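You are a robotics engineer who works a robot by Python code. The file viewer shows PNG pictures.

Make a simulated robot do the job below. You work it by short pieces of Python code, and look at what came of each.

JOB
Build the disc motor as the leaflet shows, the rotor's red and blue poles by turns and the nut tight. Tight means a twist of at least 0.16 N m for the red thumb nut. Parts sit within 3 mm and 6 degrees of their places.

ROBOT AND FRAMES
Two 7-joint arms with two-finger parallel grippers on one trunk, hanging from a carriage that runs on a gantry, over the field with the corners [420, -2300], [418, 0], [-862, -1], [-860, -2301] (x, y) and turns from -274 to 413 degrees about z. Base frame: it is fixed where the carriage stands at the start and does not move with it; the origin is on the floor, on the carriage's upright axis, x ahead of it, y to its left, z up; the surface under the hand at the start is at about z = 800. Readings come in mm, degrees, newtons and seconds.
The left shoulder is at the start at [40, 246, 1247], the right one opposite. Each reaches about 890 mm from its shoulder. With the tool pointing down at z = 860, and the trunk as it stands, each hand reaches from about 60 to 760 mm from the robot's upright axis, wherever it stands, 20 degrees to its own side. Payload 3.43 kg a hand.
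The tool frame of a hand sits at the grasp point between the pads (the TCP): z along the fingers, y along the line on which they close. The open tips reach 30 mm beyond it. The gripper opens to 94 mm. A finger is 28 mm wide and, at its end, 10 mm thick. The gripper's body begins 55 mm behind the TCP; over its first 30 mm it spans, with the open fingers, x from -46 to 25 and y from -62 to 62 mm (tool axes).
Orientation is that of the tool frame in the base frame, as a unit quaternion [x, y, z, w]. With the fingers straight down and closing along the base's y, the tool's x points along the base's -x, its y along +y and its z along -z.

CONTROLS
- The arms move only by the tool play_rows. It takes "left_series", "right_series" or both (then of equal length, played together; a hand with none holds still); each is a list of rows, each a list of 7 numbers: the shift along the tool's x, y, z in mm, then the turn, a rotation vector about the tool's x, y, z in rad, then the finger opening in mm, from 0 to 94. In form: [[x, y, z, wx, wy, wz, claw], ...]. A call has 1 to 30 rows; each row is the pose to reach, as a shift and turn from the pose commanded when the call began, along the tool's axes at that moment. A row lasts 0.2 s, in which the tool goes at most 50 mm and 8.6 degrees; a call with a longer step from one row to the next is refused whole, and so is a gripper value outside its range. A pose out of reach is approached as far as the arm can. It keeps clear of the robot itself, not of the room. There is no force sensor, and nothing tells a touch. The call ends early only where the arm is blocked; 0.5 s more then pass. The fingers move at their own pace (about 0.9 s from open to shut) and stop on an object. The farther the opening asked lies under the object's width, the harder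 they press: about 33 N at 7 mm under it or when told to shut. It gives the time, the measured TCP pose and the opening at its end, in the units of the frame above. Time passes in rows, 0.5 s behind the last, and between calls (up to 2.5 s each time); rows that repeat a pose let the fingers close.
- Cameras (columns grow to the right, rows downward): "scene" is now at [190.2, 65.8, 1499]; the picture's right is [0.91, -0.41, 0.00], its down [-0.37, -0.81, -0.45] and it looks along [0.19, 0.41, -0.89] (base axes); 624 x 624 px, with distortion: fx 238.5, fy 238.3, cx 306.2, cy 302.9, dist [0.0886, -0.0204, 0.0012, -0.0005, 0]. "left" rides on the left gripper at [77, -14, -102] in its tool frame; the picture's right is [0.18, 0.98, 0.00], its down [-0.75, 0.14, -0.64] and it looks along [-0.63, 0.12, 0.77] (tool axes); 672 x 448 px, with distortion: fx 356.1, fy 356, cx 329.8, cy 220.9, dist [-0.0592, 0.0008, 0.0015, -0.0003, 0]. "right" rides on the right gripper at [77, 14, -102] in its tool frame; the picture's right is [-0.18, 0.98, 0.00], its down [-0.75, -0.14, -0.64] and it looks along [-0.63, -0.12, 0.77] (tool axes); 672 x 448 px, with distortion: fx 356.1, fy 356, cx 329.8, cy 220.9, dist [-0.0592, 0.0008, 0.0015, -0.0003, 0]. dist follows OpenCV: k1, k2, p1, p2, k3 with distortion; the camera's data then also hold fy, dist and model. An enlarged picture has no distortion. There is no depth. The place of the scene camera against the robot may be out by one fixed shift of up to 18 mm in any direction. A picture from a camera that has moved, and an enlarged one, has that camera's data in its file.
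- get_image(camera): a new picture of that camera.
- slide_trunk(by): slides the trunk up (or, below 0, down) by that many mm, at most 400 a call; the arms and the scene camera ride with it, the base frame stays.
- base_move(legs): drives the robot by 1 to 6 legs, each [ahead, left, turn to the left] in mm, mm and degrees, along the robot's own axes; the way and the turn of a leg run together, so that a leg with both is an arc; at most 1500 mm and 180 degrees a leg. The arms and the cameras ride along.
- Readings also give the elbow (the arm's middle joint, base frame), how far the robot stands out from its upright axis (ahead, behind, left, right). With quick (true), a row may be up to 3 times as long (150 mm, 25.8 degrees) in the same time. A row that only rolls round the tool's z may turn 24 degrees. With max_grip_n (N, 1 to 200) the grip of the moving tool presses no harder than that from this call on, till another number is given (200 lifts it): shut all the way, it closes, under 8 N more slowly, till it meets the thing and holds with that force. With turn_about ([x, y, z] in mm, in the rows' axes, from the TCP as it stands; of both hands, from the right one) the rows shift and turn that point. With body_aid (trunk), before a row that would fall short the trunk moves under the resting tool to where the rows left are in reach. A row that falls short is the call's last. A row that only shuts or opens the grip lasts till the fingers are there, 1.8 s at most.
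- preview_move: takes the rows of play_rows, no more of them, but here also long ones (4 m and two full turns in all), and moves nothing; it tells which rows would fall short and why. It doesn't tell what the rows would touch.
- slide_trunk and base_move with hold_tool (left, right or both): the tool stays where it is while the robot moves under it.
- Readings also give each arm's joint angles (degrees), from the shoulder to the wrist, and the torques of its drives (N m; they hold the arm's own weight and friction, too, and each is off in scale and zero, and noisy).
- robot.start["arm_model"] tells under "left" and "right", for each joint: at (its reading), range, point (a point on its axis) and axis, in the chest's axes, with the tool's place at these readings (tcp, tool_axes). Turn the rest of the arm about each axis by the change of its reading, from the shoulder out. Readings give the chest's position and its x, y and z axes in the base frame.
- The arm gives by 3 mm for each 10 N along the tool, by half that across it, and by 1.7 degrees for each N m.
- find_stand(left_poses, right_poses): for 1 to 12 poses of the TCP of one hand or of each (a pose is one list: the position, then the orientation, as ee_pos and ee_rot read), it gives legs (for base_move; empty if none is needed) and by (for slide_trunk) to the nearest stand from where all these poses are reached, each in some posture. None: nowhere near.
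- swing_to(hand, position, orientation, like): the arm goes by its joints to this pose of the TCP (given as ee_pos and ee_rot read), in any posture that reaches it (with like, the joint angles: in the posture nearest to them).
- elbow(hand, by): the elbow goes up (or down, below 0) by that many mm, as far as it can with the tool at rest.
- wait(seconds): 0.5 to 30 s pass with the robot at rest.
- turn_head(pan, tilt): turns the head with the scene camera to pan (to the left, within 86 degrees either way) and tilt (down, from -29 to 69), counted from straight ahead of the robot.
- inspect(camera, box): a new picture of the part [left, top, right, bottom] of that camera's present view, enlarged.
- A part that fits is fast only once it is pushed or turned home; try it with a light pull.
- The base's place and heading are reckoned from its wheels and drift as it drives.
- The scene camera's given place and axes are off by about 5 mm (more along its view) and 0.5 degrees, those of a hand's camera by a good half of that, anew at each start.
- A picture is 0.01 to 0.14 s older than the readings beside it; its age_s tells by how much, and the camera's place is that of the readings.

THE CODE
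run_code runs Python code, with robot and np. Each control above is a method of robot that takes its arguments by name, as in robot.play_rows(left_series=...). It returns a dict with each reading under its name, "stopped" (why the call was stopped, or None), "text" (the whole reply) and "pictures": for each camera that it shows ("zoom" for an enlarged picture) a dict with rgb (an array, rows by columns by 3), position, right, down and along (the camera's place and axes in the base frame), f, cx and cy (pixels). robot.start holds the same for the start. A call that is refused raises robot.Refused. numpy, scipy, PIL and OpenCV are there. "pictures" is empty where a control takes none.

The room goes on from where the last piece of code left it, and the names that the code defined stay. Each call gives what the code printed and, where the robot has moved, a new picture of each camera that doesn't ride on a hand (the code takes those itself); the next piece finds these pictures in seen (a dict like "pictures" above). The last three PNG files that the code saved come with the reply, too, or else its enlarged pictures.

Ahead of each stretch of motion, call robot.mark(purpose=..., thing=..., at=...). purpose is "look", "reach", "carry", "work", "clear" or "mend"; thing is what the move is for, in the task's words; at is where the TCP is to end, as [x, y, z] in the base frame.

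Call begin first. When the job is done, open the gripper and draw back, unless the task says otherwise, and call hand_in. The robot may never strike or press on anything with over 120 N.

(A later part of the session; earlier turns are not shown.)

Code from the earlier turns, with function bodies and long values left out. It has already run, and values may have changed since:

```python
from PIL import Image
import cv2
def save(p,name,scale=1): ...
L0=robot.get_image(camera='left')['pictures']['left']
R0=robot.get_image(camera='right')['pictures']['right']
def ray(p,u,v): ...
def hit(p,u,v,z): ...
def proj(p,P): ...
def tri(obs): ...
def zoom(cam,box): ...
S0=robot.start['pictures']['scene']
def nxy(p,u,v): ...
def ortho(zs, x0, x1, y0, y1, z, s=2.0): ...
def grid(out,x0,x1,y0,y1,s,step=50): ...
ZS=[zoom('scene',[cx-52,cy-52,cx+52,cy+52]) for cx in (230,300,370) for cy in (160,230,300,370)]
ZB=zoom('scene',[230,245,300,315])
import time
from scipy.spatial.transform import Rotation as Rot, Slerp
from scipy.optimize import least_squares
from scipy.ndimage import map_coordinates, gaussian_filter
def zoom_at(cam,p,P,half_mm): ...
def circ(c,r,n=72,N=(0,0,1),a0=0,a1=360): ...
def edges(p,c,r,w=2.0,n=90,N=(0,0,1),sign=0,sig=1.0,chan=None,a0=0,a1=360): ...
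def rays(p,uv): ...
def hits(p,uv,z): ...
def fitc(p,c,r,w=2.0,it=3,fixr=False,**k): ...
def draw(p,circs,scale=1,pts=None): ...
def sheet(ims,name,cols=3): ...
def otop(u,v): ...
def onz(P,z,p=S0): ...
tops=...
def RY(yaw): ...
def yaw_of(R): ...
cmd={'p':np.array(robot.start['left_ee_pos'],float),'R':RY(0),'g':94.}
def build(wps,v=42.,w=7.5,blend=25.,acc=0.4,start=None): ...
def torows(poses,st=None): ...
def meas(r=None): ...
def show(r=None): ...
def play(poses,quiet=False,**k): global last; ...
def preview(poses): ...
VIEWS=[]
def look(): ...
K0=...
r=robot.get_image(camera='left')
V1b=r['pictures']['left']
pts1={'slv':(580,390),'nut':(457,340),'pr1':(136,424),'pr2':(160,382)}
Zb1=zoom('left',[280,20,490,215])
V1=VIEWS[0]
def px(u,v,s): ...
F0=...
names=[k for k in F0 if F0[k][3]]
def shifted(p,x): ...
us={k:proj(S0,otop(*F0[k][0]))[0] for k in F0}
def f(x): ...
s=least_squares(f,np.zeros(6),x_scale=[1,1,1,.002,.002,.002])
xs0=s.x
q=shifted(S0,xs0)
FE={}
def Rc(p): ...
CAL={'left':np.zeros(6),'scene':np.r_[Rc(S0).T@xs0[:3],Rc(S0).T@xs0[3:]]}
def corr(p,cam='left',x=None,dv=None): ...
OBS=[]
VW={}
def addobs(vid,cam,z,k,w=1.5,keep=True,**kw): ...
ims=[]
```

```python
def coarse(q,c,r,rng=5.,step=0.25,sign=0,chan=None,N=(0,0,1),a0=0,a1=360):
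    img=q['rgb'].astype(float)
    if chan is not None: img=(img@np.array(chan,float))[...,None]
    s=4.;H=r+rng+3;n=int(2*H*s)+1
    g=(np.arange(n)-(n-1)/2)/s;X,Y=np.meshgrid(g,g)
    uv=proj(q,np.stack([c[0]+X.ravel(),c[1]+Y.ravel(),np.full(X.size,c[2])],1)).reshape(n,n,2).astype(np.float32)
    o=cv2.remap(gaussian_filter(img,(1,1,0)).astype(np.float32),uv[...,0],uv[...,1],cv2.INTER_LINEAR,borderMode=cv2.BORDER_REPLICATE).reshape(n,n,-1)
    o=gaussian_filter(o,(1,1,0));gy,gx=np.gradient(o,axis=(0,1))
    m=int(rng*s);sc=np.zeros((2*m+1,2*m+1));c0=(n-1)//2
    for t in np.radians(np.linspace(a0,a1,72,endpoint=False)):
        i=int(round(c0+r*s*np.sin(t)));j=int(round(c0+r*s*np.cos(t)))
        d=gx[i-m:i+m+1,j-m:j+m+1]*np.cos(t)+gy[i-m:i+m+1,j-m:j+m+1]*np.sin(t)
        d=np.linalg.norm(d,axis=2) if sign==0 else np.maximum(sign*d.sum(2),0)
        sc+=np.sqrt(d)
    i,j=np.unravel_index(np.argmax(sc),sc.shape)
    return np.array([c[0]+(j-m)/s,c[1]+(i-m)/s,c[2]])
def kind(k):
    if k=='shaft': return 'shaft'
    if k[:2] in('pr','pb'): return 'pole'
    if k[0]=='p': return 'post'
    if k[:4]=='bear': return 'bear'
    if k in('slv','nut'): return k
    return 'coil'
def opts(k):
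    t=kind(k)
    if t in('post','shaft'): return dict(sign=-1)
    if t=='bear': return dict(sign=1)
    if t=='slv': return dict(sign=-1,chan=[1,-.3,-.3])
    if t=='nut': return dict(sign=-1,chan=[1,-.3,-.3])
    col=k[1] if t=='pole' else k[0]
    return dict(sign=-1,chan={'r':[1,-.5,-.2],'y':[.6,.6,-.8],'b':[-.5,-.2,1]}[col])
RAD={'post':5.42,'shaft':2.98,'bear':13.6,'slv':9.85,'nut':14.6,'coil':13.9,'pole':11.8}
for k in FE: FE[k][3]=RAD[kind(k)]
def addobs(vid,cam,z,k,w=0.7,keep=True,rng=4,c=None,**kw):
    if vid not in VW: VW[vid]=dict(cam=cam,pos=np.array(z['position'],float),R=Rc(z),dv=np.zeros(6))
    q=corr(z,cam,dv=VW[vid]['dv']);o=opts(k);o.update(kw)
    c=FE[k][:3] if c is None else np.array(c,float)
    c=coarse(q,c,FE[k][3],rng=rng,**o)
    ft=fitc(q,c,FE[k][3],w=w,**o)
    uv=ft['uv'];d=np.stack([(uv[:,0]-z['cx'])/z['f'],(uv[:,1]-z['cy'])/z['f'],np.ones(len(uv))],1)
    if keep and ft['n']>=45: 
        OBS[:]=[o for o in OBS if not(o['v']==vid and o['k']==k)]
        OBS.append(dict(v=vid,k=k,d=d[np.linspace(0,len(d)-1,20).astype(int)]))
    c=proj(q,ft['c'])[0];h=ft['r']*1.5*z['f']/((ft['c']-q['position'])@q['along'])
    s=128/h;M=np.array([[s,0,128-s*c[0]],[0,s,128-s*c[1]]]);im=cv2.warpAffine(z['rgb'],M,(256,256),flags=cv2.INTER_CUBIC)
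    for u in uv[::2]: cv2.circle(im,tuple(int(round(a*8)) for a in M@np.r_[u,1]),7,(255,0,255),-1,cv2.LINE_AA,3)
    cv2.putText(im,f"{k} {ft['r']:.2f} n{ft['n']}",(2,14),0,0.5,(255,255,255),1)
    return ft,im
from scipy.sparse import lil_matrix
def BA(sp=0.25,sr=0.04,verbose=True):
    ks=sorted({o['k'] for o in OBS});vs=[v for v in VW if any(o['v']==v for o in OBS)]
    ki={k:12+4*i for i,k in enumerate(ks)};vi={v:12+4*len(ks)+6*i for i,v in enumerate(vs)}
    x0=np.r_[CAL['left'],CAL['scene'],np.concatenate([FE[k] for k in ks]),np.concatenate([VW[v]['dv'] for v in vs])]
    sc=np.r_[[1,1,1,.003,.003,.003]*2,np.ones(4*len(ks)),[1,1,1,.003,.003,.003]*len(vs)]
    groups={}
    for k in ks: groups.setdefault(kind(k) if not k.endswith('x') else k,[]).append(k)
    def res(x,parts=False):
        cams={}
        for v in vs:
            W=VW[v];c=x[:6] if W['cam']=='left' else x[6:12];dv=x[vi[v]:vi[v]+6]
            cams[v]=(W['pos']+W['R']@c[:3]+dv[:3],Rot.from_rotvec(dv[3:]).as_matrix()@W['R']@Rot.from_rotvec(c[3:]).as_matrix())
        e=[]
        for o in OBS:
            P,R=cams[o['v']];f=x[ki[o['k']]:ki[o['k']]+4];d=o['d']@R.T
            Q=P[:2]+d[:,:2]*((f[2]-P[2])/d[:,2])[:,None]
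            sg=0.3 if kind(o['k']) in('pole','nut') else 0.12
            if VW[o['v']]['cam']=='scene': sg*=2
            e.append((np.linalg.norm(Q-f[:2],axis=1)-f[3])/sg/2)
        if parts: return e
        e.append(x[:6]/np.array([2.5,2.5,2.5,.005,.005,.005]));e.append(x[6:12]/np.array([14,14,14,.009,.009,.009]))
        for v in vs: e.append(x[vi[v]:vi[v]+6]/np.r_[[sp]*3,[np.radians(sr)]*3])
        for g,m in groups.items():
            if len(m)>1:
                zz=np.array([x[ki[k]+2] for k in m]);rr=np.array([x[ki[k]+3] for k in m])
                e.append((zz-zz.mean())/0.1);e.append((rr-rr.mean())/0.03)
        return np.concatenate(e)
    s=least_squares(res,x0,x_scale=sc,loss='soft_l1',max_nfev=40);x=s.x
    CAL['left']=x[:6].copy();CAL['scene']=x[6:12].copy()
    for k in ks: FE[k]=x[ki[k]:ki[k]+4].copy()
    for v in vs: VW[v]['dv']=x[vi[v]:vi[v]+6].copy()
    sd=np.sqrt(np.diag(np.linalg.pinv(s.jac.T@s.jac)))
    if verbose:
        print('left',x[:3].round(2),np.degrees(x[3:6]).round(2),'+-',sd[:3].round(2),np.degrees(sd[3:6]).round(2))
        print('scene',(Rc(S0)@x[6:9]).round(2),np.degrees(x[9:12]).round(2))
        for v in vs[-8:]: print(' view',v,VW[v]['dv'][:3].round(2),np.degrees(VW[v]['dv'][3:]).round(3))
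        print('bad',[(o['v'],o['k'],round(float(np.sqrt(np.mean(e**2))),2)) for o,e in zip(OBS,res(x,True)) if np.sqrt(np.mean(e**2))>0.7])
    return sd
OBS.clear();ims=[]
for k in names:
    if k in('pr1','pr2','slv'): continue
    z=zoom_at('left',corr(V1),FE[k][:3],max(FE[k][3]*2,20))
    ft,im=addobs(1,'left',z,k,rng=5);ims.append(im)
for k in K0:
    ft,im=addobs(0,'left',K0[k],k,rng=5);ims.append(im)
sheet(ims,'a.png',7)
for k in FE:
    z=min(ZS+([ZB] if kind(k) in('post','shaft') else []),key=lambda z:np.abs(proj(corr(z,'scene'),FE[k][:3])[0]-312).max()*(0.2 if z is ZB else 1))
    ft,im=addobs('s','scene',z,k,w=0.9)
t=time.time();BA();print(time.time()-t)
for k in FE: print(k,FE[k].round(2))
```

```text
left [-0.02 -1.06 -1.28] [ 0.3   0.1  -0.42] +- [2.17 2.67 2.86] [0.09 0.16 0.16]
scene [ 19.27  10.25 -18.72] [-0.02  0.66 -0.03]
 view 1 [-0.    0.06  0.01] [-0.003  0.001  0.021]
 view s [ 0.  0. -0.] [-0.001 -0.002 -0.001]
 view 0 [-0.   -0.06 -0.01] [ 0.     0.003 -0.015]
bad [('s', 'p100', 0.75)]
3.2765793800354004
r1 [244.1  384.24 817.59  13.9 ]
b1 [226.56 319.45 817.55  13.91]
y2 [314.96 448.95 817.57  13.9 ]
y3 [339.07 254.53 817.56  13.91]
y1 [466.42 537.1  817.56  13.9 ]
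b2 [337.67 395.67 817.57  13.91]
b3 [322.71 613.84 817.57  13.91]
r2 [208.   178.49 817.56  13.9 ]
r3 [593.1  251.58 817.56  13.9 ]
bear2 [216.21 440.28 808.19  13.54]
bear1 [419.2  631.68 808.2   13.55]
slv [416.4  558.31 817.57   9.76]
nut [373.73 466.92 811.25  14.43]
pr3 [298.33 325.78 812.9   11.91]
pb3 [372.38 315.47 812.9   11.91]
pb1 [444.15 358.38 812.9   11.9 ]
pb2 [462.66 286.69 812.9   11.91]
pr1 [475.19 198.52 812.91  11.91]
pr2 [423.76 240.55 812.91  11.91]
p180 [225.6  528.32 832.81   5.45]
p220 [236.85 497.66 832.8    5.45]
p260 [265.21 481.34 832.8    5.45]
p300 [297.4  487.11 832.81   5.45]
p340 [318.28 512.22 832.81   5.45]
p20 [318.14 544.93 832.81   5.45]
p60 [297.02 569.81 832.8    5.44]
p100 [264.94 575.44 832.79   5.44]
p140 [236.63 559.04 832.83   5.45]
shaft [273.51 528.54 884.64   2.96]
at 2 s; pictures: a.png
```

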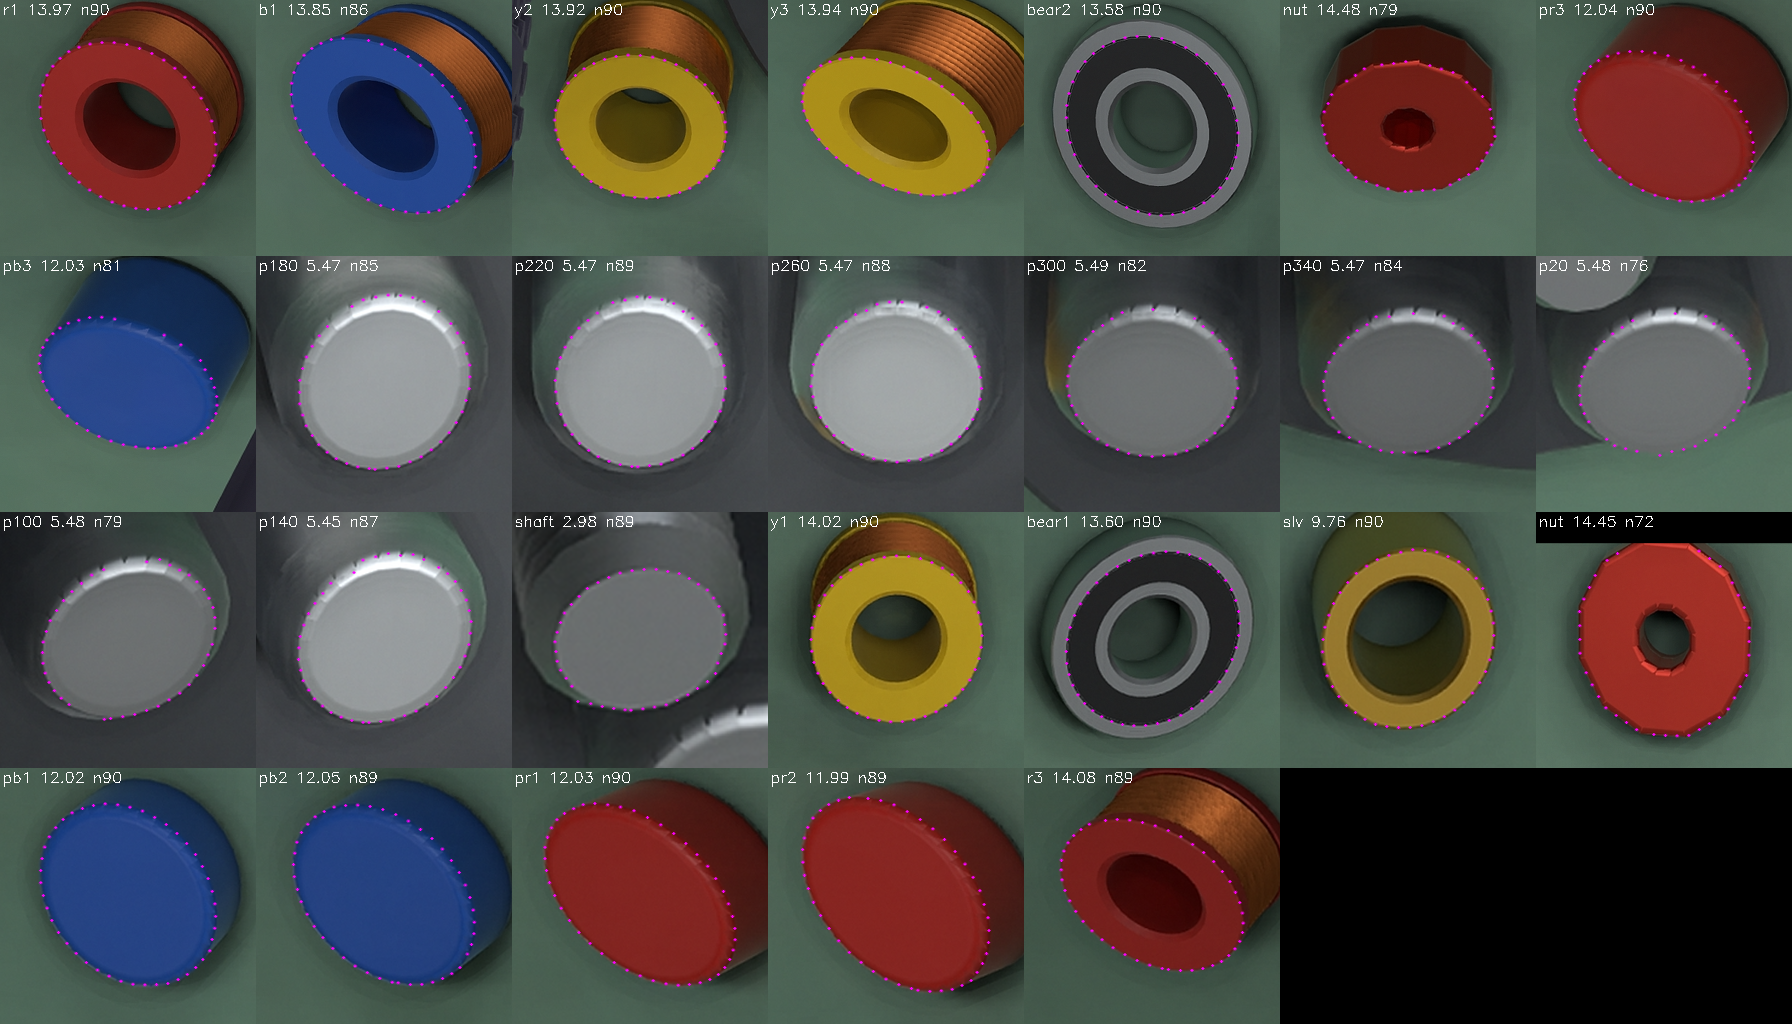

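```python
# heights from lower rims
def fit_z(q,c,r,z0,a0,a1,rng=3,**kw):
    img=gaussian_filter(q['rgb'].astype(float),(1,1,0));zs=np.arange(z0-rng,z0+rng,0.1);pr=[]
    for zz in zs:
        uv=proj(q,circ([c[0],c[1],zz],r,40,(0,0,1),a0,a1)[0])
        pr.append(np.stack([map_coordinates(img[...,k],[uv[:,1],uv[:,0]],order=1) for k in range(3)],1))
    g=np.linalg.norm(np.gradient(np.array(pr),axis=0),axis=2).mean(1)
    from scipy.signal import find_peaks
    return [(round(zs[i],1),round(g[i],1)) for i in find_peaks(g,prominence=0.15)[0]]
def toward(q,c): return np.degrees(np.arctan2(q['position'][1]-c[1],q['position'][0]-c[0]))
for k,r in(('y2',14),('y3',14),('nut',14.6),('pb3',12),('pr3',12),('slv',10),('bear2',16)):
    q=corr(zoom_at('left',corr(V1),FE[k][:3]-[0,0,8],30),dv=VW[1]['dv']);a=toward(q,FE[k])
    print(k,fit_z(q,FE[k],r,808,a-35,a+35,rng=14))
C=np.mean([FE[k][:2] for k in FE if kind(k)=='post'],0);print(C)
q=corr(Zb1,dv=VW[1]['dv'])
for z in (806,808,810): 
    ft=fitc(q,[*C,z],70,w=3,a0=-100,a1=-10);ft2=fitc(q,[*C,z],70,w=3);print(z,ft2['c'],ft2['r'],ft2['n'])
# camera in tool frame
def toolcam(p):
    return p['Rt'].T@(p['position']-p['tcp']),p['Rt'].T@Rc(p)
print(toolcam(L0),toolcam(V1))
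Zt1=zoom('left',[215,115,305,175]);Zt2=zoom('left',[385,145,475,205])
sheet([Zt1['rgb'],Zt2['rgb']],'a.png',2)
```

```text
y2 [(np.float64(798.3), np.float64(3.7)), (np.float64(800.7), np.float64(8.1)), (np.float64(801.6), np.float64(8.2)), (np.float64(802.3), np.float64(9.1)), (np.float64(803.5), np.float64(1.2)), (np.float64(804.7), np.float64(1.0)), (np.float64(805.9), np.float64(0.7)), (np.float64(807.0), np.float64(0.9)), (np.float64(808.2), np.float64(0.9)), (np.float64(809.3), np.float64(0.8)), (np.float64(810.4), np.float64(0.9)), (np.float64(811.0), np.float64(0.8)), (np.float64(811.6), np.float64(1.0)), (np.float64(812.2), np.float64(0.8)), (np.float64(815.3), np.float64(6.3)), (np.float64(817.7), np.float64(12.8))]
y3 [(np.float64(797.8), np.float64(10.5)), (np.float64(798.3), np.float64(9.8)), (np.float64(800.6), np.float64(17.0)), (np.float64(801.2), np.float64(26.9)), (np.float64(801.9), np.float64(28.4)), (np.float64(802.5), np.float64(8.1)), (np.float64(803.1), np.float64(11.2)), (np.float64(803.7), np.float64(8.3)), (np.float64(804.3), np.float64(11.0)), (np.float64(804.9), np.float64(8.4)), (np.float64(805.4), np.float64(11.7)), (np.float64(806.0), np.float64(8.5)), (np.float64(806.6), np.float64(11.4)), (np.float64(807.2), np.float64(8.6)), (np.float64(807.7), np.float64(11.7)), (np.float64(808.4), np.float64(8.6)), (np.float64(808.9), np.float64(12.3)), (np.float64(809.5), np.float64(9.1)), (np.float64(810.1), np.float64(12.2)), (np.float64(810.7), np.float64(9.1)), (np.float64(811.2), np.float64(12.8)), (np.float64(811.9), np.float64(9.4)), (np.float64(812.4), np.float64(12.5)), (np.float64(813.0), np.float64(9.4)), (np.float64(813.5), np.float64(8.4)), (np.float64(814.2), np.float64(9.6)), (np.float64(815.1), np.float64(12.1)), (np.float64(817.5),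 np.float64(19.4))]
nut [(np.float64(798.9), np.float64(4.5)), (np.float64(801.7), np.float64(4.7)), (np.float64(811.5), np.float64(12.6)), (np.float64(812.4), np.float64(6.7))]
pb3 [(np.float64(798.3), np.float64(11.7)), (np.float64(799.5), np.float64(4.5)), (np.float64(813.1), np.float64(4.8)), (np.float64(813.9), np.float64(4.9)), (np.float64(814.6), np.float64(3.3)), (np.float64(815.6), np.float64(0.9))]
pr3 [(np.float64(795.5), np.float64(1.0)), (np.float64(798.5), np.float64(7.6)), (np.float64(799.5), np.float64(3.8)), (np.float64(813.2), np.float64(4.4)), (np.float64(814.2), np.float64(3.8)), (np.float64(815.1), np.float64(2.1)), (np.float64(816.2), np.float64(1.1))]
slv [(np.float64(797.3), np.float64(9.9)), (np.float64(816.9), np.float64(22.2)), (np.float64(817.6), np.float64(12.5)), (np.float64(820.2), np.float64(16.0))]
bear2 [(np.float64(798.8), np.float64(2.6)), (np.float64(800.4), np.float64(1.2)), (np.float64(808.3), np.float64(3.3)), (np.float64(809.7), np.float64(4.0)), (np.float64(816.9), np.float64(6.1))]
[273.33949883 528.42853386]
806 [274.61681821 528.72612663 806.        ] 70.31601167649607 58
808 [273.62448208 528.44355705 808.        ] 69.81817101187058 58
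810 [272.63232669 528.16109769 810.        ] 69.32043805601101 58
(array([  76.60584699,  -13.5       , -102.84699415]), array([[ 0.18480135, -0.75195823, -0.63277743],
       [ 0.98277492,  0.14230593,  0.11790878],
       [ 0.00138551, -0.64366749,  0.76530402]])) (array([  77.75671844,  -13.84809819, -101.87199279]), array([[ 0.18612114, -0.7530001 , -0.63114957],
       [ 0.98252607,  0.14342501,  0.11862453],
       [ 0.00119835, -0.64219944,  0.76653666]]))
at 2 s; pictures: a.png
```

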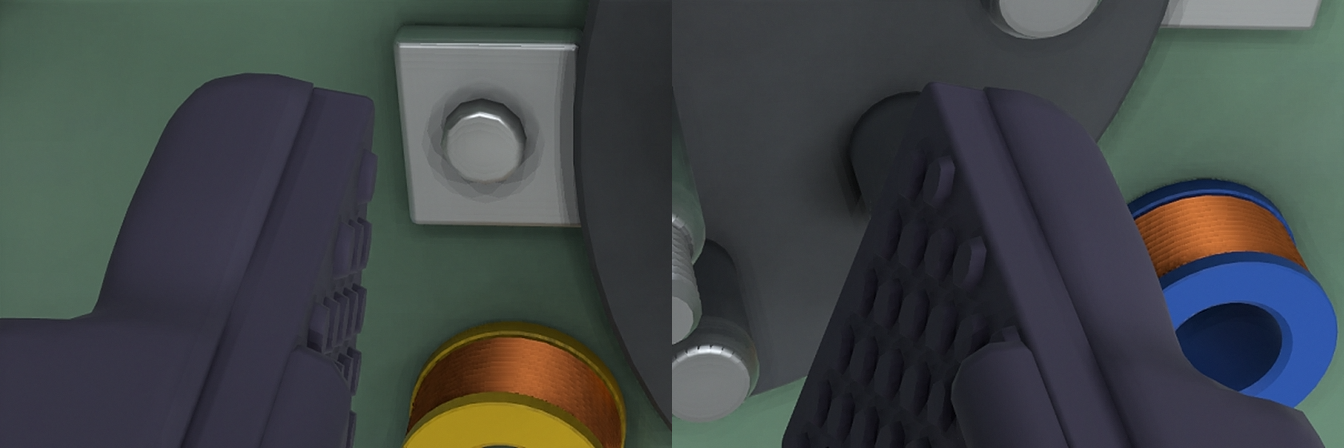

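```python
def camtool():
    ts=[toolcam(p) for p in [L0]+VIEWS]
    return np.mean([t[0] for t in ts],0),Rot.from_matrix(np.array([t[1] for t in ts])).mean().as_matrix()
TC,RC=camtool()
def toolpose(p):
    R=Rc(p)@RC.T;return np.array(p['position'])-R@TC,R
def intool(z,base=None):
    """picture with corrected camera, expressed in tool axes"""
    q=dict(z);x=CAL['left'];q['position']=TC+RC@x[:3];R=RC@Rot.from_rotvec(x[3:]).as_matrix();q['right'],q['down'],q['along']=R.T;return q
def hity(q,u,v,y):
    d=ray(q,u,v);return q['position']+d*(y-q['position'][1])/d[1]
def hitx(q,u,v,x):
    d=ray(q,u,v);return q['position']+d*(x-q['position'][0])/d[0]
a=intool(Zt1);b=intool(Zt2)
for g in (60,61,62):
    f=lambda y:(hity(a,373,98,y[0]-g/2)-hity(b,254,83,y[0]+g/2))[[0,2]]
    s=least_squares(f,[0.]);print(g,s.x,s.fun,hity(a,373,98,s.x[0]-g/2))
print('x=14 profile')
for uv in [(373,98),(315,88),(250,72),(195,92),(150,160),(100,305),(0,320)]: print(hitx(a,*uv,13.5).round(1))
for uv in [(254,83),(312,88),(380,100),(420,150),(510,355),(630,412)]: print(hitx(b,*uv,13.5).round(1))
q=intool(V1b)
for uv in [(420,318),(397,380),(338,488),(315,497),(418,503)]: print(hitx(q,*px(*uv,2),13.5).round(1))
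for uv in [(324,587),(516,611),(942,660),(1092,675)]: print(hitx(q,*px(*uv,2),25).round(1))
```

```text
60 [2.83578436] [-0.0423158  -0.02095727] [ 18.10287353 -27.16421564  19.8357913 ]
61 [3.11630319] [-0.04302107 -0.02130656] [ 17.09158533 -27.38369681  21.8773413 ]
62 [3.39682202] [-0.04372633 -0.02165585] [ 16.08029713 -27.60317798  23.9188913 ]
x=14 profile
[ 13.5 -28.2  29.1]
[ 13.5 -31.3  29.1]
[ 13.5 -34.8  29.6]
[ 13.5 -37.1  26.1]
[ 13.5 -37.7  18. ]
[ 13.5 -37.    3.5]
[ 13.5 -40.8   0.8]
[13.5 36.4 29.2]
[13.5 40.1 29.9]
[13.5 44.2 30. ]
[13.5 45.3 24.8]
[13.5 45.   4.7]
[13.5 50.4  1.3]
[ 13.5 -42.1  -0. ]
[ 13.5 -40.8 -17.6]
[ 13.5 -41.3 -40.7]
[ 13.5 -43.4 -42.7]
[ 13.5 -31.5 -41.3]
[ 25.  -33.7 -63.6]
[ 25.  -16.8 -63.5]
[ 25.   24.4 -63.4]
[ 25.   41.3 -63.3]
at 2 s; pictures: none, as the robot has not moved
```

```python
def ncoord(z,u,v): return np.array([(u-z['cx'])/z['f'],(v-z['cy'])/z['f']])
TIPS=[(ncoord(Zt1,373,98),ncoord(Zt2,254,83))]
TIPX=np.array([13.5,29.5,64.6])
def tipres(c,t):
    P=TC+RC@c[:3];R=RC@Rot.from_rotvec(c[3:]).as_matrix();e=[]
    for sgn,n in zip((-1,1),TIPS[0]):
        d=R.T@(np.array([t[0],sgn*t[2]/2,t[1]])-P);e+=list((d[:2]/d[2]-n)*150/0.2)
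    return np.r_[e,(t[0]-13.5)/0.8,(t[1]-29.5)/0.6]
def BA(sp=0.25,sr=0.04,verbose=True,nf=40):
    global TIPX,TC,RC
    TC,RC=camtool()
    ks=sorted({o['k'] for o in OBS});vs=[v for v in VW if any(o['v']==v for o in OBS)]
    ki={k:15+4*i for i,k in enumerate(ks)};vi={v:15+4*len(ks)+6*i for i,v in enumerate(vs)}
    x0=np.r_[CAL['left'],CAL['scene'],TIPX,np.concatenate([FE[k] for k in ks]),np.concatenate([VW[v]['dv'] for v in vs])]
    sc=np.r_[[1,1,1,.003,.003,.003]*2,1,1,1,np.ones(4*len(ks)),[1,1,1,.003,.003,.003]*len(vs)]
    groups={}
    for k in ks: groups.setdefault(kind(k) if '_' not in k else k,[]).append(ki[k])
    D=np.array([o['d'] for o in OBS]);ov=np.array([vs.index(o['v']) for o in OBS]);ok=np.array([ki[o['k']] for o in OBS])
    sg=np.array([(0.3 if kind(o['k']) in('pole','nut') else 0.12)*(2 if VW[o['v']]['cam']=='scene' else 1) for o in OBS])
    WP=np.array([VW[v]['pos'] for v in vs]);WR=np.array([VW[v]['R'] for v in vs]);isl=np.array([VW[v]['cam']=='left' for v in vs])
    def res(x,parts=False):
        c=np.where(isl[:,None],x[:6],x[6:12]);dv=x[15+4*len(ks):].reshape(-1,6)
        P=WP+np.einsum('vij,vj->vi',WR,c[:,:3])+dv[:,:3];R=Rot.from_rotvec(dv[:,3:]).as_matrix()@WR@Rot.from_rotvec(c[:,3:]).as_matrix()
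        d=np.einsum('oij,onj->oni',R[ov],D);P=P[ov];f=x[ok[:,None]+np.arange(4)]
        Q=P[:,None,:2]+d[...,:2]*((f[:,2]-P[:,2])[:,None]/d[...,2])[...,None]
        e0=(np.linalg.norm(Q-f[:,None,:2],axis=2)-f[:,3:4])/sg[:,None]/2
        if parts: return e0
        e=[e0.ravel(),x[:6]/np.array([3,3,3,.005,.005,.005]),x[6:12]/np.array([14,14,14,.009,.009,.009]),tipres(x[:6],x[12:15]),(dv/np.r_[[sp]*3,[np.radians(sr)]*3]).ravel()]
        for g,m in groups.items():
            if len(m)>1:
                zz=x[np.array(m)+2];rr=x[np.array(m)+3];e.append((zz-zz.mean())/0.1);e.append((rr-rr.mean())/0.03)
        return np.concatenate(e)
    s=least_squares(res,x0,x_scale=sc,loss='soft_l1',max_nfev=nf);x=s.x
    CAL['left']=x[:6].copy();CAL['scene']=x[6:12].copy();TIPX=x[12:15].copy()
    for k in ks: FE[k]=x[ki[k]:ki[k]+4].copy()
    for v in vs: VW[v]['dv']=x[vi[v]:vi[v]+6].copy()
    sd=np.sqrt(np.diag(np.linalg.pinv(s.jac.T@s.jac)))
    if verbose:
        print('cam in tool',(TC+RC@x[:3]).round(2),np.degrees(x[3:6]).round(2),'+-',sd[:3].round(2),np.degrees(sd[3:6]).round(2),'tip',TIPX.round(2))
        for v in vs[-6:]: print(' view',v,VW[v]['dv'][:3].round(2),np.degrees(VW[v]['dv'][3:]).round(3))
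        print('bad',[(o['v'],o['k'],round(float(np.sqrt(np.mean(e**2))),2)) for o,e in zip(OBS,res(x,True)) if np.sqrt(np.mean(e**2))>0.8])
        print('centre',centre().round(2),'shaft',FE['shaft'].round(2))
def centre(): return np.mean([FE[k][:3] for k in FE if kind(k)=='post'],0)
BA();print(FE['r1'])
def setclaw(ps,g,frm=0):
    g0=cmd['g'];return [(p,R,g if i>=frm else g0) for i,(p,R,_) in enumerate(ps)]
x,y=FE['r1'][:2]
ps=setclaw(build([((x,y,900),-30,46),((x,y,872),-30,46)]),46)
print(preview(ps))
robot.mark(purpose='reach',thing='red coil',at=[x,y,834])
play(ps)
V=look();save(V,'a.png',1.5)
```

```text
cam in tool [  78.81  -17.98 -102.43] [ 0.32  0.05 -0.38] +- [0.37 1.1  3.33] [0.09 0.12 0.12] tip [13.54 29.49 64.59]
 view 1 [ 0.07  0.06 -0.06] [ 0.003 -0.004  0.023]
 view s [ 0.  0. -0.] [-0.001 -0.002 -0.001]
 view 0 [-0.08 -0.06  0.07] [-0.005  0.007 -0.016]
bad []
centre [272.98 524.39 831.83] shaft [273.18 524.52 883.77   2.97]
[243.51526396 379.88697105 816.61696636  13.93132063]
every row is in reach
t 4.2 pos [244.1 379.3 872. ] err [ 0.6 -0.6  0. ] rerr [-0.22  0.06  0.34] gap 45.6 stop None
   q [8.7, 89.8, -35.0, 137.0, -71.5, -19.0, 104.2] tq [6.62, 13.78, 5.98, 2.55, 0.04, -0.16, 0.09] chest 1246.2
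at 4 s; pictures: scene, a.png
```

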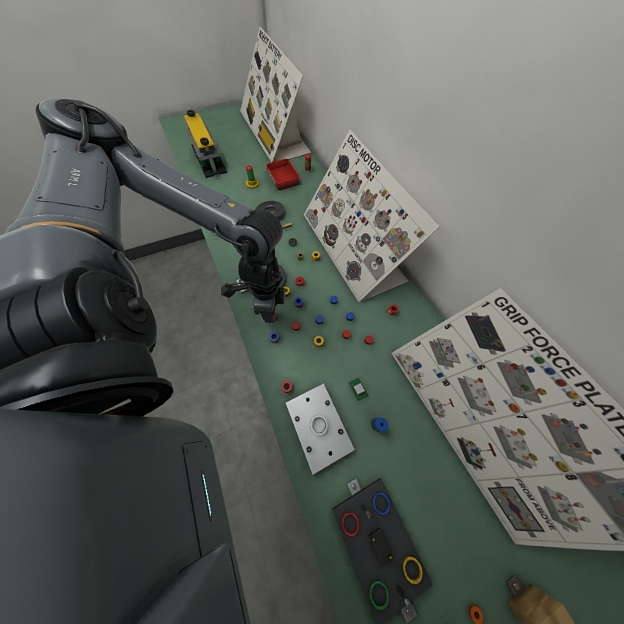

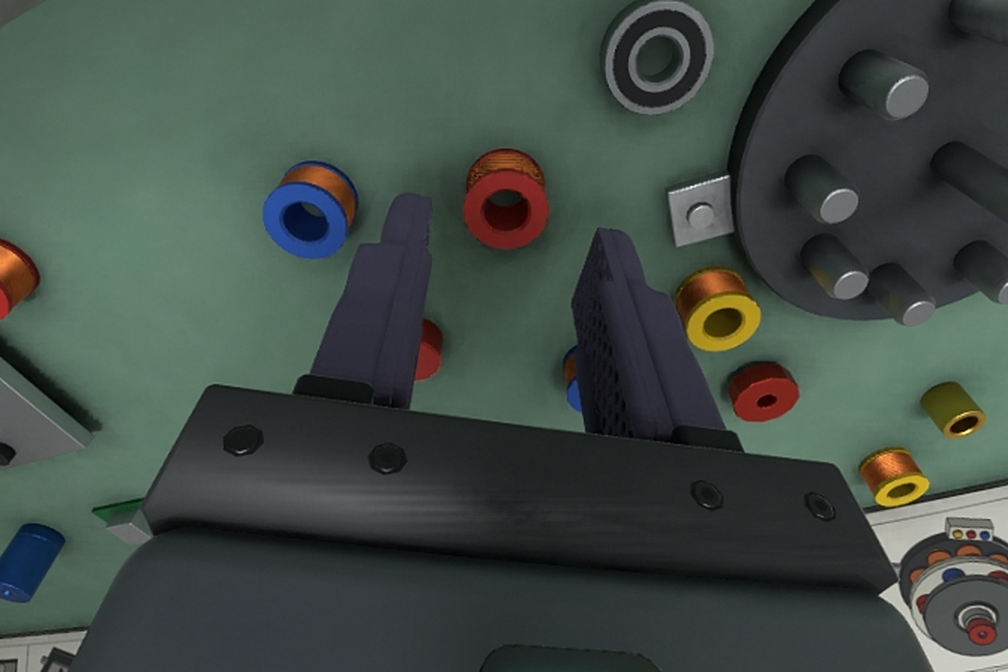

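```python
GONE=set()
def survey(V,ks=None,rng=2.5,name='s.png',nmin=58):
    vid=len(VIEWS) if 'vid' not in V else V['vid'];V['vid']=vid;ims=[];q=corr(V)
    for k in (ks or list(FE)):
        if k in GONE: continue
        d=FE[k][:3]-q['position']
        if d@q['along']<30: continue
        u,v=proj(q,FE[k][:3])[0];m=FE[k][3]*356/np.linalg.norm(d)*1.3
        if not(m<u<672-m and m<v<258+(u-140)*0.12-m*0.3) or abs(d@q['right'])>1.1*d@q['along'] or np.linalg.norm(d)>420: continue
        z=zoom_at('left',q,FE[k][:3],max(FE[k][3]*1.8,16))
        try: ft,im=addobs(vid,'left',z,k,rng=rng)
        except Exception as ex: continue
        good=ft['n']>=nmin and abs(ft['r']-FE[k][3])<0.25 and ft['rms']<0.16
        if not good: OBS[:]=[o for o in OBS if not(o['v']==vid and o['k']==k)]
        else:
            ims.append(im);print(k,(ft['c']-FE[k][:3])[:2].round(2),end='; ')
    print()
    if ims and name: sheet(ims,name,7)
survey(V,rng=3.5);BA();print(FE['r1'],toolpose(V)[0],cmd['p'])
```

```text
r1 [-0.26  0.91]; b1 [-0.26  1.52]; y2 [-0.51  0.56]; bear2 [-0.03  0.63]; slv [-1.26 -0.08]; nut [-0.54  0.62]; pr3 [-0.78  1.33]; p220 [-0.03  0.38]; p260 [-0.16  0.45]; p300 [-0.34  0.38]; p340 [-0.35  0.32]; 
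cam in tool [  77.73  -17.95 -100.73] [ 0.3   0.06 -0.4 ] +- [0.32 1.01 2.11] [0.07 0.1  0.1 ] tip [13.34 29.43 63.74]
 view 1 [ 0.    0.13 -0.43] [0.046 0.006 0.01 ]
 view s [ 0.  0. -0.] [-0.001 -0.002 -0.001]
 view 0 [-0.03 -0.04  0.07] [ 0.007  0.002 -0.023]
 view 2 [ 0.02 -0.08  0.19] [-0.086  0.008  0.015]
bad []
centre [274.56 524.43 829.39] shaft [274.76 524.53 881.44   2.97]
[245.07285612 379.5980298  814.00463836  13.96685267] [243.82266802 379.98027161 871.72952315] [243.51526396 379.88697105 872.        ]
at 4 s; pictures: s.png
```

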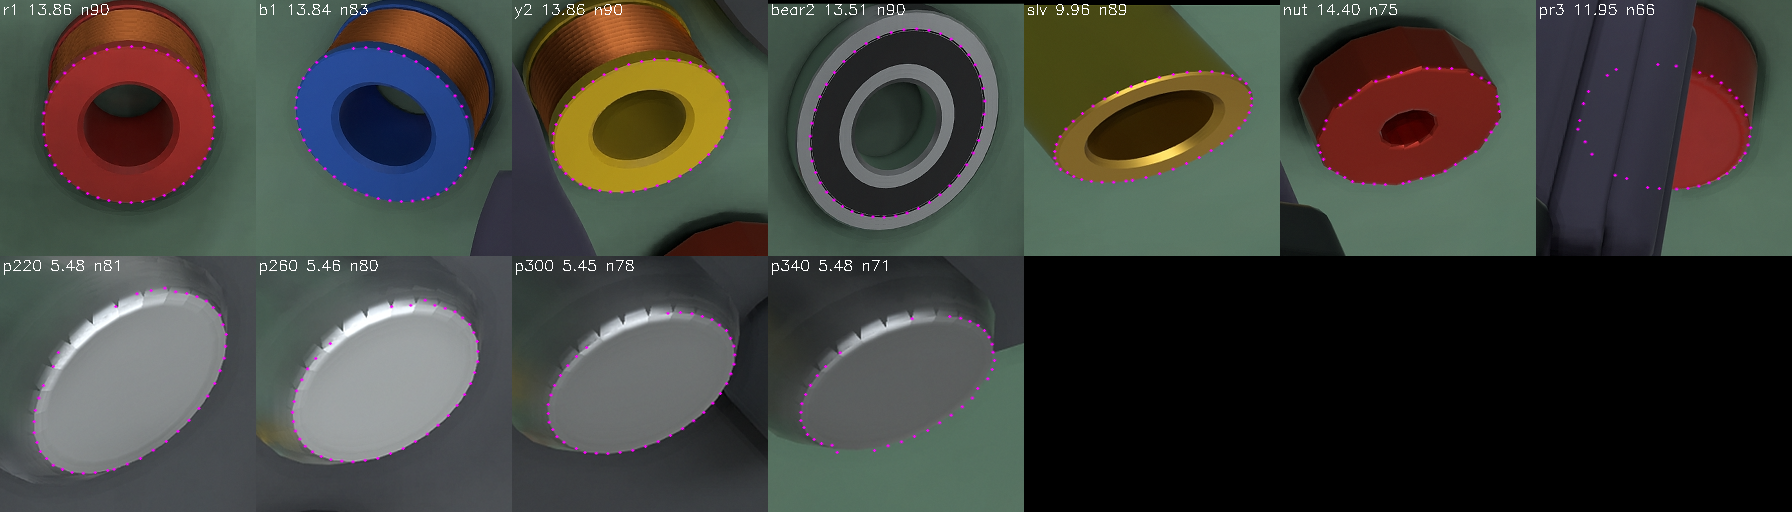

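```python
OBS[:]=[o for o in OBS if not(o['v']==2 and o['k']=='pr3')]
q=intool(V)
def tipzooms(gap):
    q=intool(V1);zs=[]
    for sgn in(-1,1):
        P=np.array([13.4,sgn*gap/2,29.4]);u,v=proj(q,P)[0]
        z=zoom('left',[u-45,v-20,u+45,v+40]);zs.append(z)
    return zs
T46=tipzooms(46)
sheet([z['rgb'] for z in T46],'a.png',2)
ims=[]
for sgn in(-1,1):
    u,v=proj(intool(L0),[13.4,sgn*47,29.4])[0];u=int(u);v=int(v);print(u-28,v-14)
    ims.append(cv2.resize(L0['rgb'][v-14:v+23,u-28:u+28],None,fx=12,fy=12,interpolation=cv2.INTER_CUBIC))
sheet(ims,'b.png',2)
```

```text
197 107
425 147
at 4 s; pictures: a.png, b.png
```

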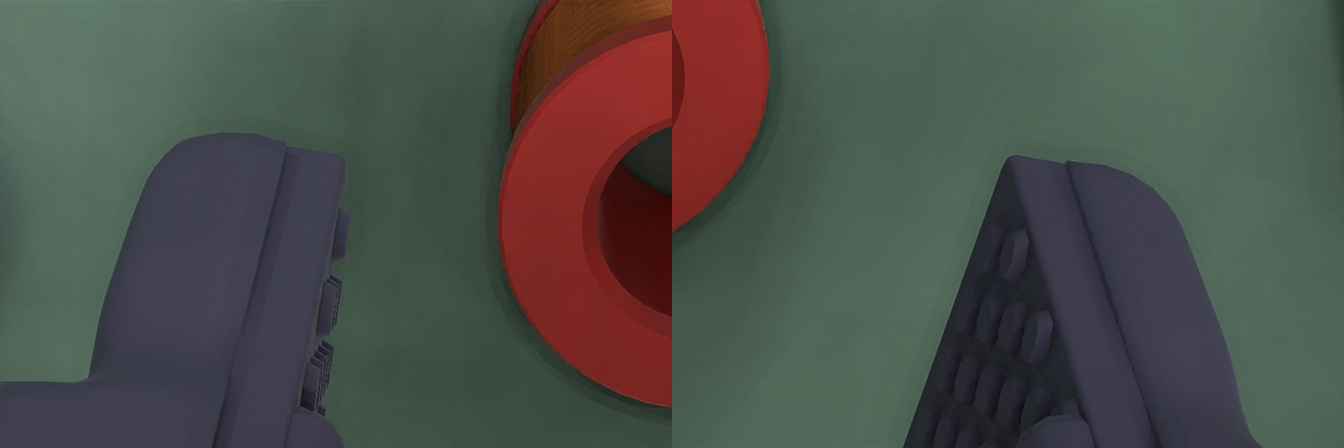

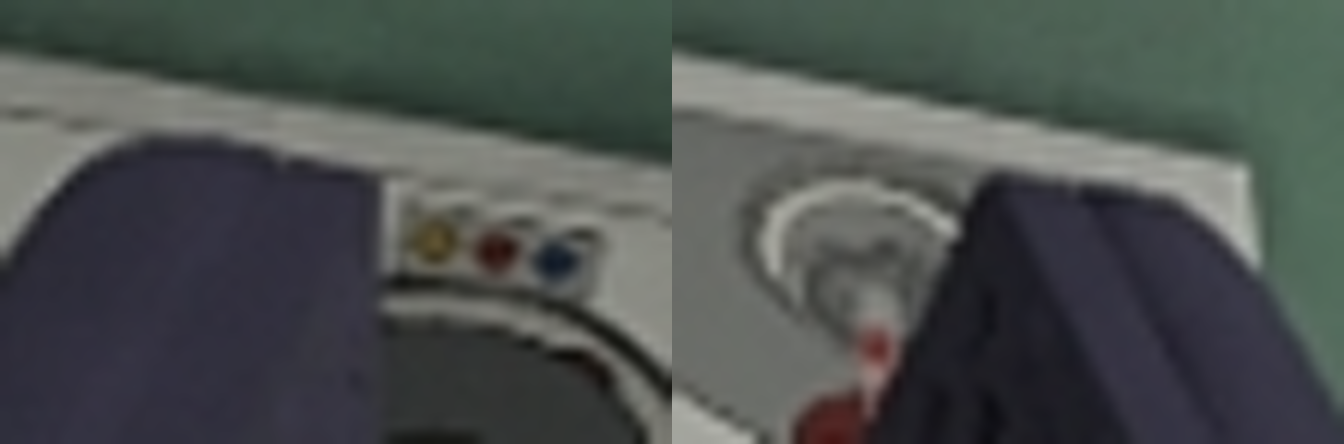

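```python
def ncoord_d(p,u,v):
    d=Rc(p).T@ray(p,u,v);return d[:2]/d[2]
TIPS=[(ncoord(T46[0],344,157),ncoord(T46[1],336,156),45.8,0.15),(ncoord_d(L0,228.35,121.5),ncoord_d(L0,451.0,160.85),93.95,0.2)]
def tipres(c,t):
    P=TC+RC@c[:3];R=RC@Rot.from_rotvec(c[3:]).as_matrix();e=[]
    for a,b,g,s in TIPS:
        for sgn,n in zip((-1,1),(a,b)):
            d=R.T@(np.array([t[0],sgn*(g+t[2])/2,t[1]])-P);e+=list((d[:2]/d[2]-n)*150/s)
    return np.r_[e,(t[0]-13.5)/1.5,(t[1]-29.6)/0.5,(t[2]-1)/1.0]
TIPX=np.array([13.5,29.5,1.]);BA();print(tipres(CAL['left'],TIPX).round(2));print(FE['r1'])
print(hitx(intool(Zt1),373,98,TIPX[0]),hitx(intool(Zt2),254,83,TIPX[0]))
```

```text
cam in tool [  78.25  -18.43 -104.55] [ 0.3   0.02 -0.34] +- [0.29 1.06 1.13] [0.07 0.1  0.08] tip [11.91 29.64  1.05]
 view 1 [ 0.02  0.23 -0.42] [0.049 0.004 0.015]
 view s [ 0.  0. -0.] [-0.001 -0.002 -0.002]
 view 0 [-0.05 -0.05  0.07] [ 0.004  0.006 -0.023]
 view 2 [ 0.02 -0.14  0.19] [-0.099  0.006  0.012]
bad []
centre [274.04 524.05 833.25] shaft [274.23 524.14 885.31   2.97]
[ 0.03 -0.05 -0.37 -0.61 -0.1   0.09  0.45  0.77 -1.06  0.07  0.05]
[244.36796488 379.27915302 817.86090738  13.96460985]
[ 11.90517744 -32.82102861  29.66215326] [11.90517744 32.79872704 29.34020607]
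at 4 s; pictures: none, as the robot has not moved
```

```python
def hold(n=1,g=None): return [(cmd['p'].copy(),cmd['R'].copy(),cmd['g'] if g is None else g)]*n
def shut(ps,g=0): return ps+[(ps[-1][0],ps[-1][1],g)]
HELD={}
def fit_held(V,k,zt,r=None,rng=4,name='h.png',xy=(0,0),**kw):
    """top rim of the held part, fitted in world axes; zt = its z in the tool frame"""
    P,R=toolpose(V);dv=VW[V['vid']]['dv'] if V.get('vid') in VW else None
    q=corr(V,dv=dv);c=P+R@np.array([xy[0],xy[1],zt]);r=r or FE[k][3]
    z=zoom_at('left',q,c-[0,0,4],r*1.7);qz=corr(z,dv=dv);o=opts(k);o.update(kw)
    c=coarse(qz,c,r,rng=rng,**o);ft=fitc(qz,c,r,w=0.6,**o)
    ct=R.T@(ft['c']-P-(dv[:3] if dv is not None else 0))
    print('held',k,'world',ft['c'].round(2),'tool',ct.round(2),'r %.2f rms %.2f n %d'%(ft['r'],ft['rms'],ft['n']))
    ft['ct']=ct;ft['q']=qz;return ft
x,y,zt=FE['r1'][:3]
ps=shut(build([((x,y,831.5),-30,46,22)]))
play(ps,max_grip_n=20)
V=look();GONE.add('r1');print(toolpose(V)[0]-cmd['p'])
HELD={'k':'r1','zt':toolpose(V)[0][2]-zt}
ft=fit_held(V,'r1',HELD['zt'])
survey(V,name=None)
Image.fromarray(draw(ft['q'],[(ft['c']-[0,0,19.6],14)],1.5,ft['uv'])).save('h.png');save(V,'a.png',1.5)
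```

```text
t 6.6 pos [244.3 378.9 832. ] err [-0.1 -0.4  0.5] rerr [-0.08  0.14 -0.27] gap 27.0 stop None
   q [6.0, 85.0, -37.8, 131.8, -68.4, -24.4, 98.8] tq [6.52, 13.38, 6.31, 3.51, -0.07, 0.03, 0.02] chest 1246.2
[-0.75038737 -0.11289255  0.65144651]
held r1 world [243.84 379.3  817.86] tool [-0.11  0.27 14.29] r 14.02 rms 0.09 n 77
b1 [-0.82 -0.54]; y2 [-0.48 -0.08]; bear2 [-0.84 -0.05]; p260 [-0.5   0.14]; p300 [-0.47  0.07];
at 7 s; pictures: scene, h.png, a.png
```

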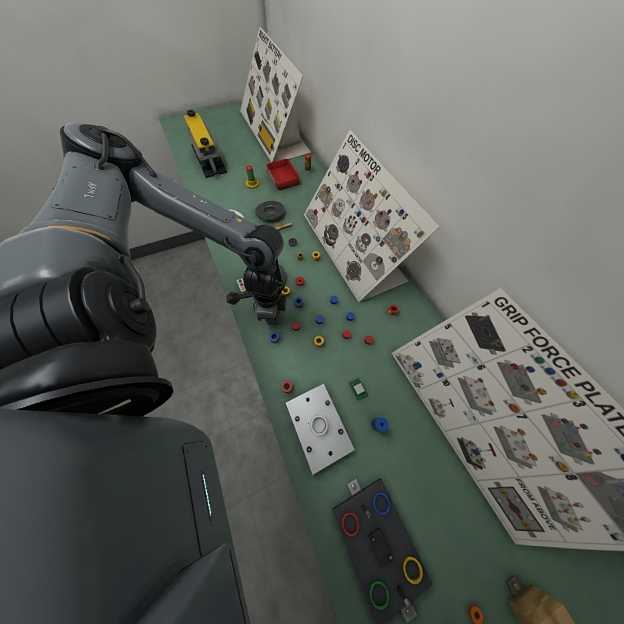

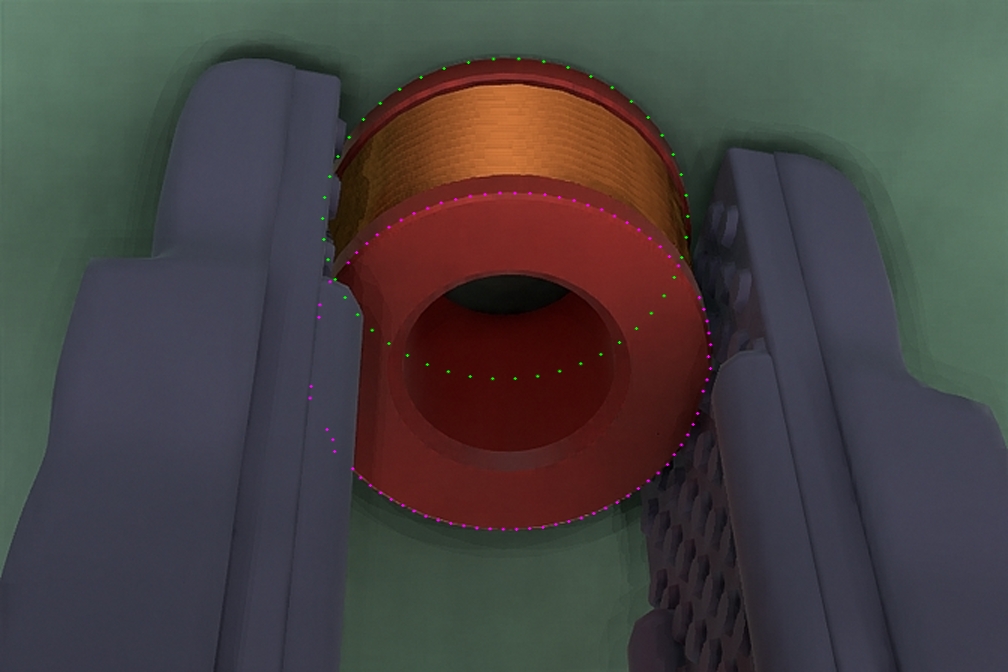

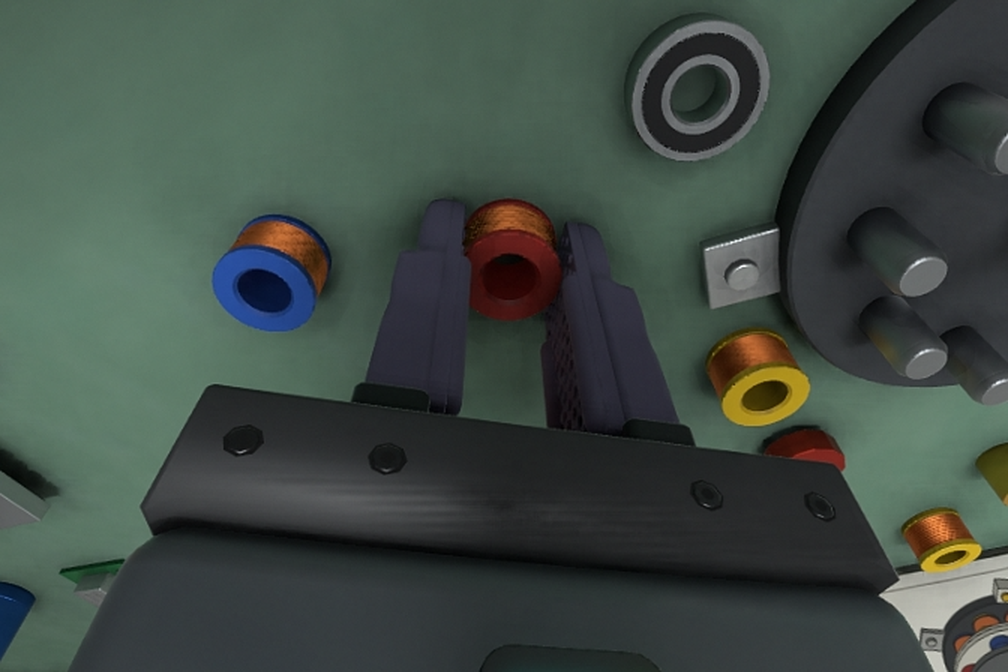

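```python
HELD['ct']=ft['ct'].copy()
def tcp_for(xy,yaw,ct=None):
    ct=HELD['ct'] if ct is None else ct;R=RY(yaw) if np.isscalar(yaw) else yaw
    return np.array(xy[:2])-(R@ct)[:2]
t=tcp_for(FE['p180'],-90);p0=cmd['p']
ps=build([((p0[0],p0[1],886),-30,0),((t[0]-4,t[1]-4,886),-90,0),((*t,874),-90,0)],blend=22)
print(len(ps),preview(ps))
robot.mark(purpose='carry',thing='red coil',at=[*t,841.5])
play(ps)
V=look();survey(V);BA();save(V,'a.png',1.5)
ft=fit_held(V,'r1',HELD['zt'])
print('offset held-post',(ft['c']-FE['p180'][:3]).round(2))
```

```text
13 every row is in reach
t 9.6 pos [225.1 524.1 875.6] err [-0.7 -0.1  1.6] rerr [ 0.16 -0.    0.32] gap 27.0 stop None
   q [6.4, 113.5, -52.5, 123.6, -40.0, -2.0, 20.3] tq [5.45, 16.45, 5.41, 0.27, -0.11, -0.18, 0.06] chest 1246.2
y2 [-0.77 -2.7 ]; nut [-0.57 -3.05]; p340 [-0.72 -2.83]; p20 [-0.6  -2.73]; p60 [-0.61 -2.53]; p100 [-0.94 -2.59]; p140 [-1.11 -2.7 ]; shaft [-0.87 -3.22]; 
cam in tool [  80.21  -18.51 -104.98] [ 0.23 -0.02 -0.26] +- [0.25 0.67 0.85] [0.06 0.08 0.08] tip [13.37 29.63  1.3 ]
 view 1 [ 0.1   0.21 -0.37] [ 0.065 -0.006  0.008]
 view s [ 0.  0. -0.] [-0.001 -0.002 -0.002]
 view 0 [-0.22 -0.05  0.01] [ 0.004  0.05  -0.02 ]
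 view 2 [-0.09 -0.43  0.63] [-0.086  0.014 -0.005]
 view 3 [ 0.86 -0.1   0.1 ] [ 0.003 -0.018  0.001]
 view 4 [-0.1   0.34 -0.15] [-0.009  0.025  0.007]
bad [('s', 'p100', 0.81)]
centre [272.13 523.89 834.96] shaft [272.14 523.91 886.98   2.95]
held r1 world [226.08 525.01 860.57] tool [ 1.35  0.14 14.15] r 14.04 rms 0.10 n 75
offset held-post [ 1.78  1.06 25.61]
at 10 s; pictures: scene, s.png, a.png
```

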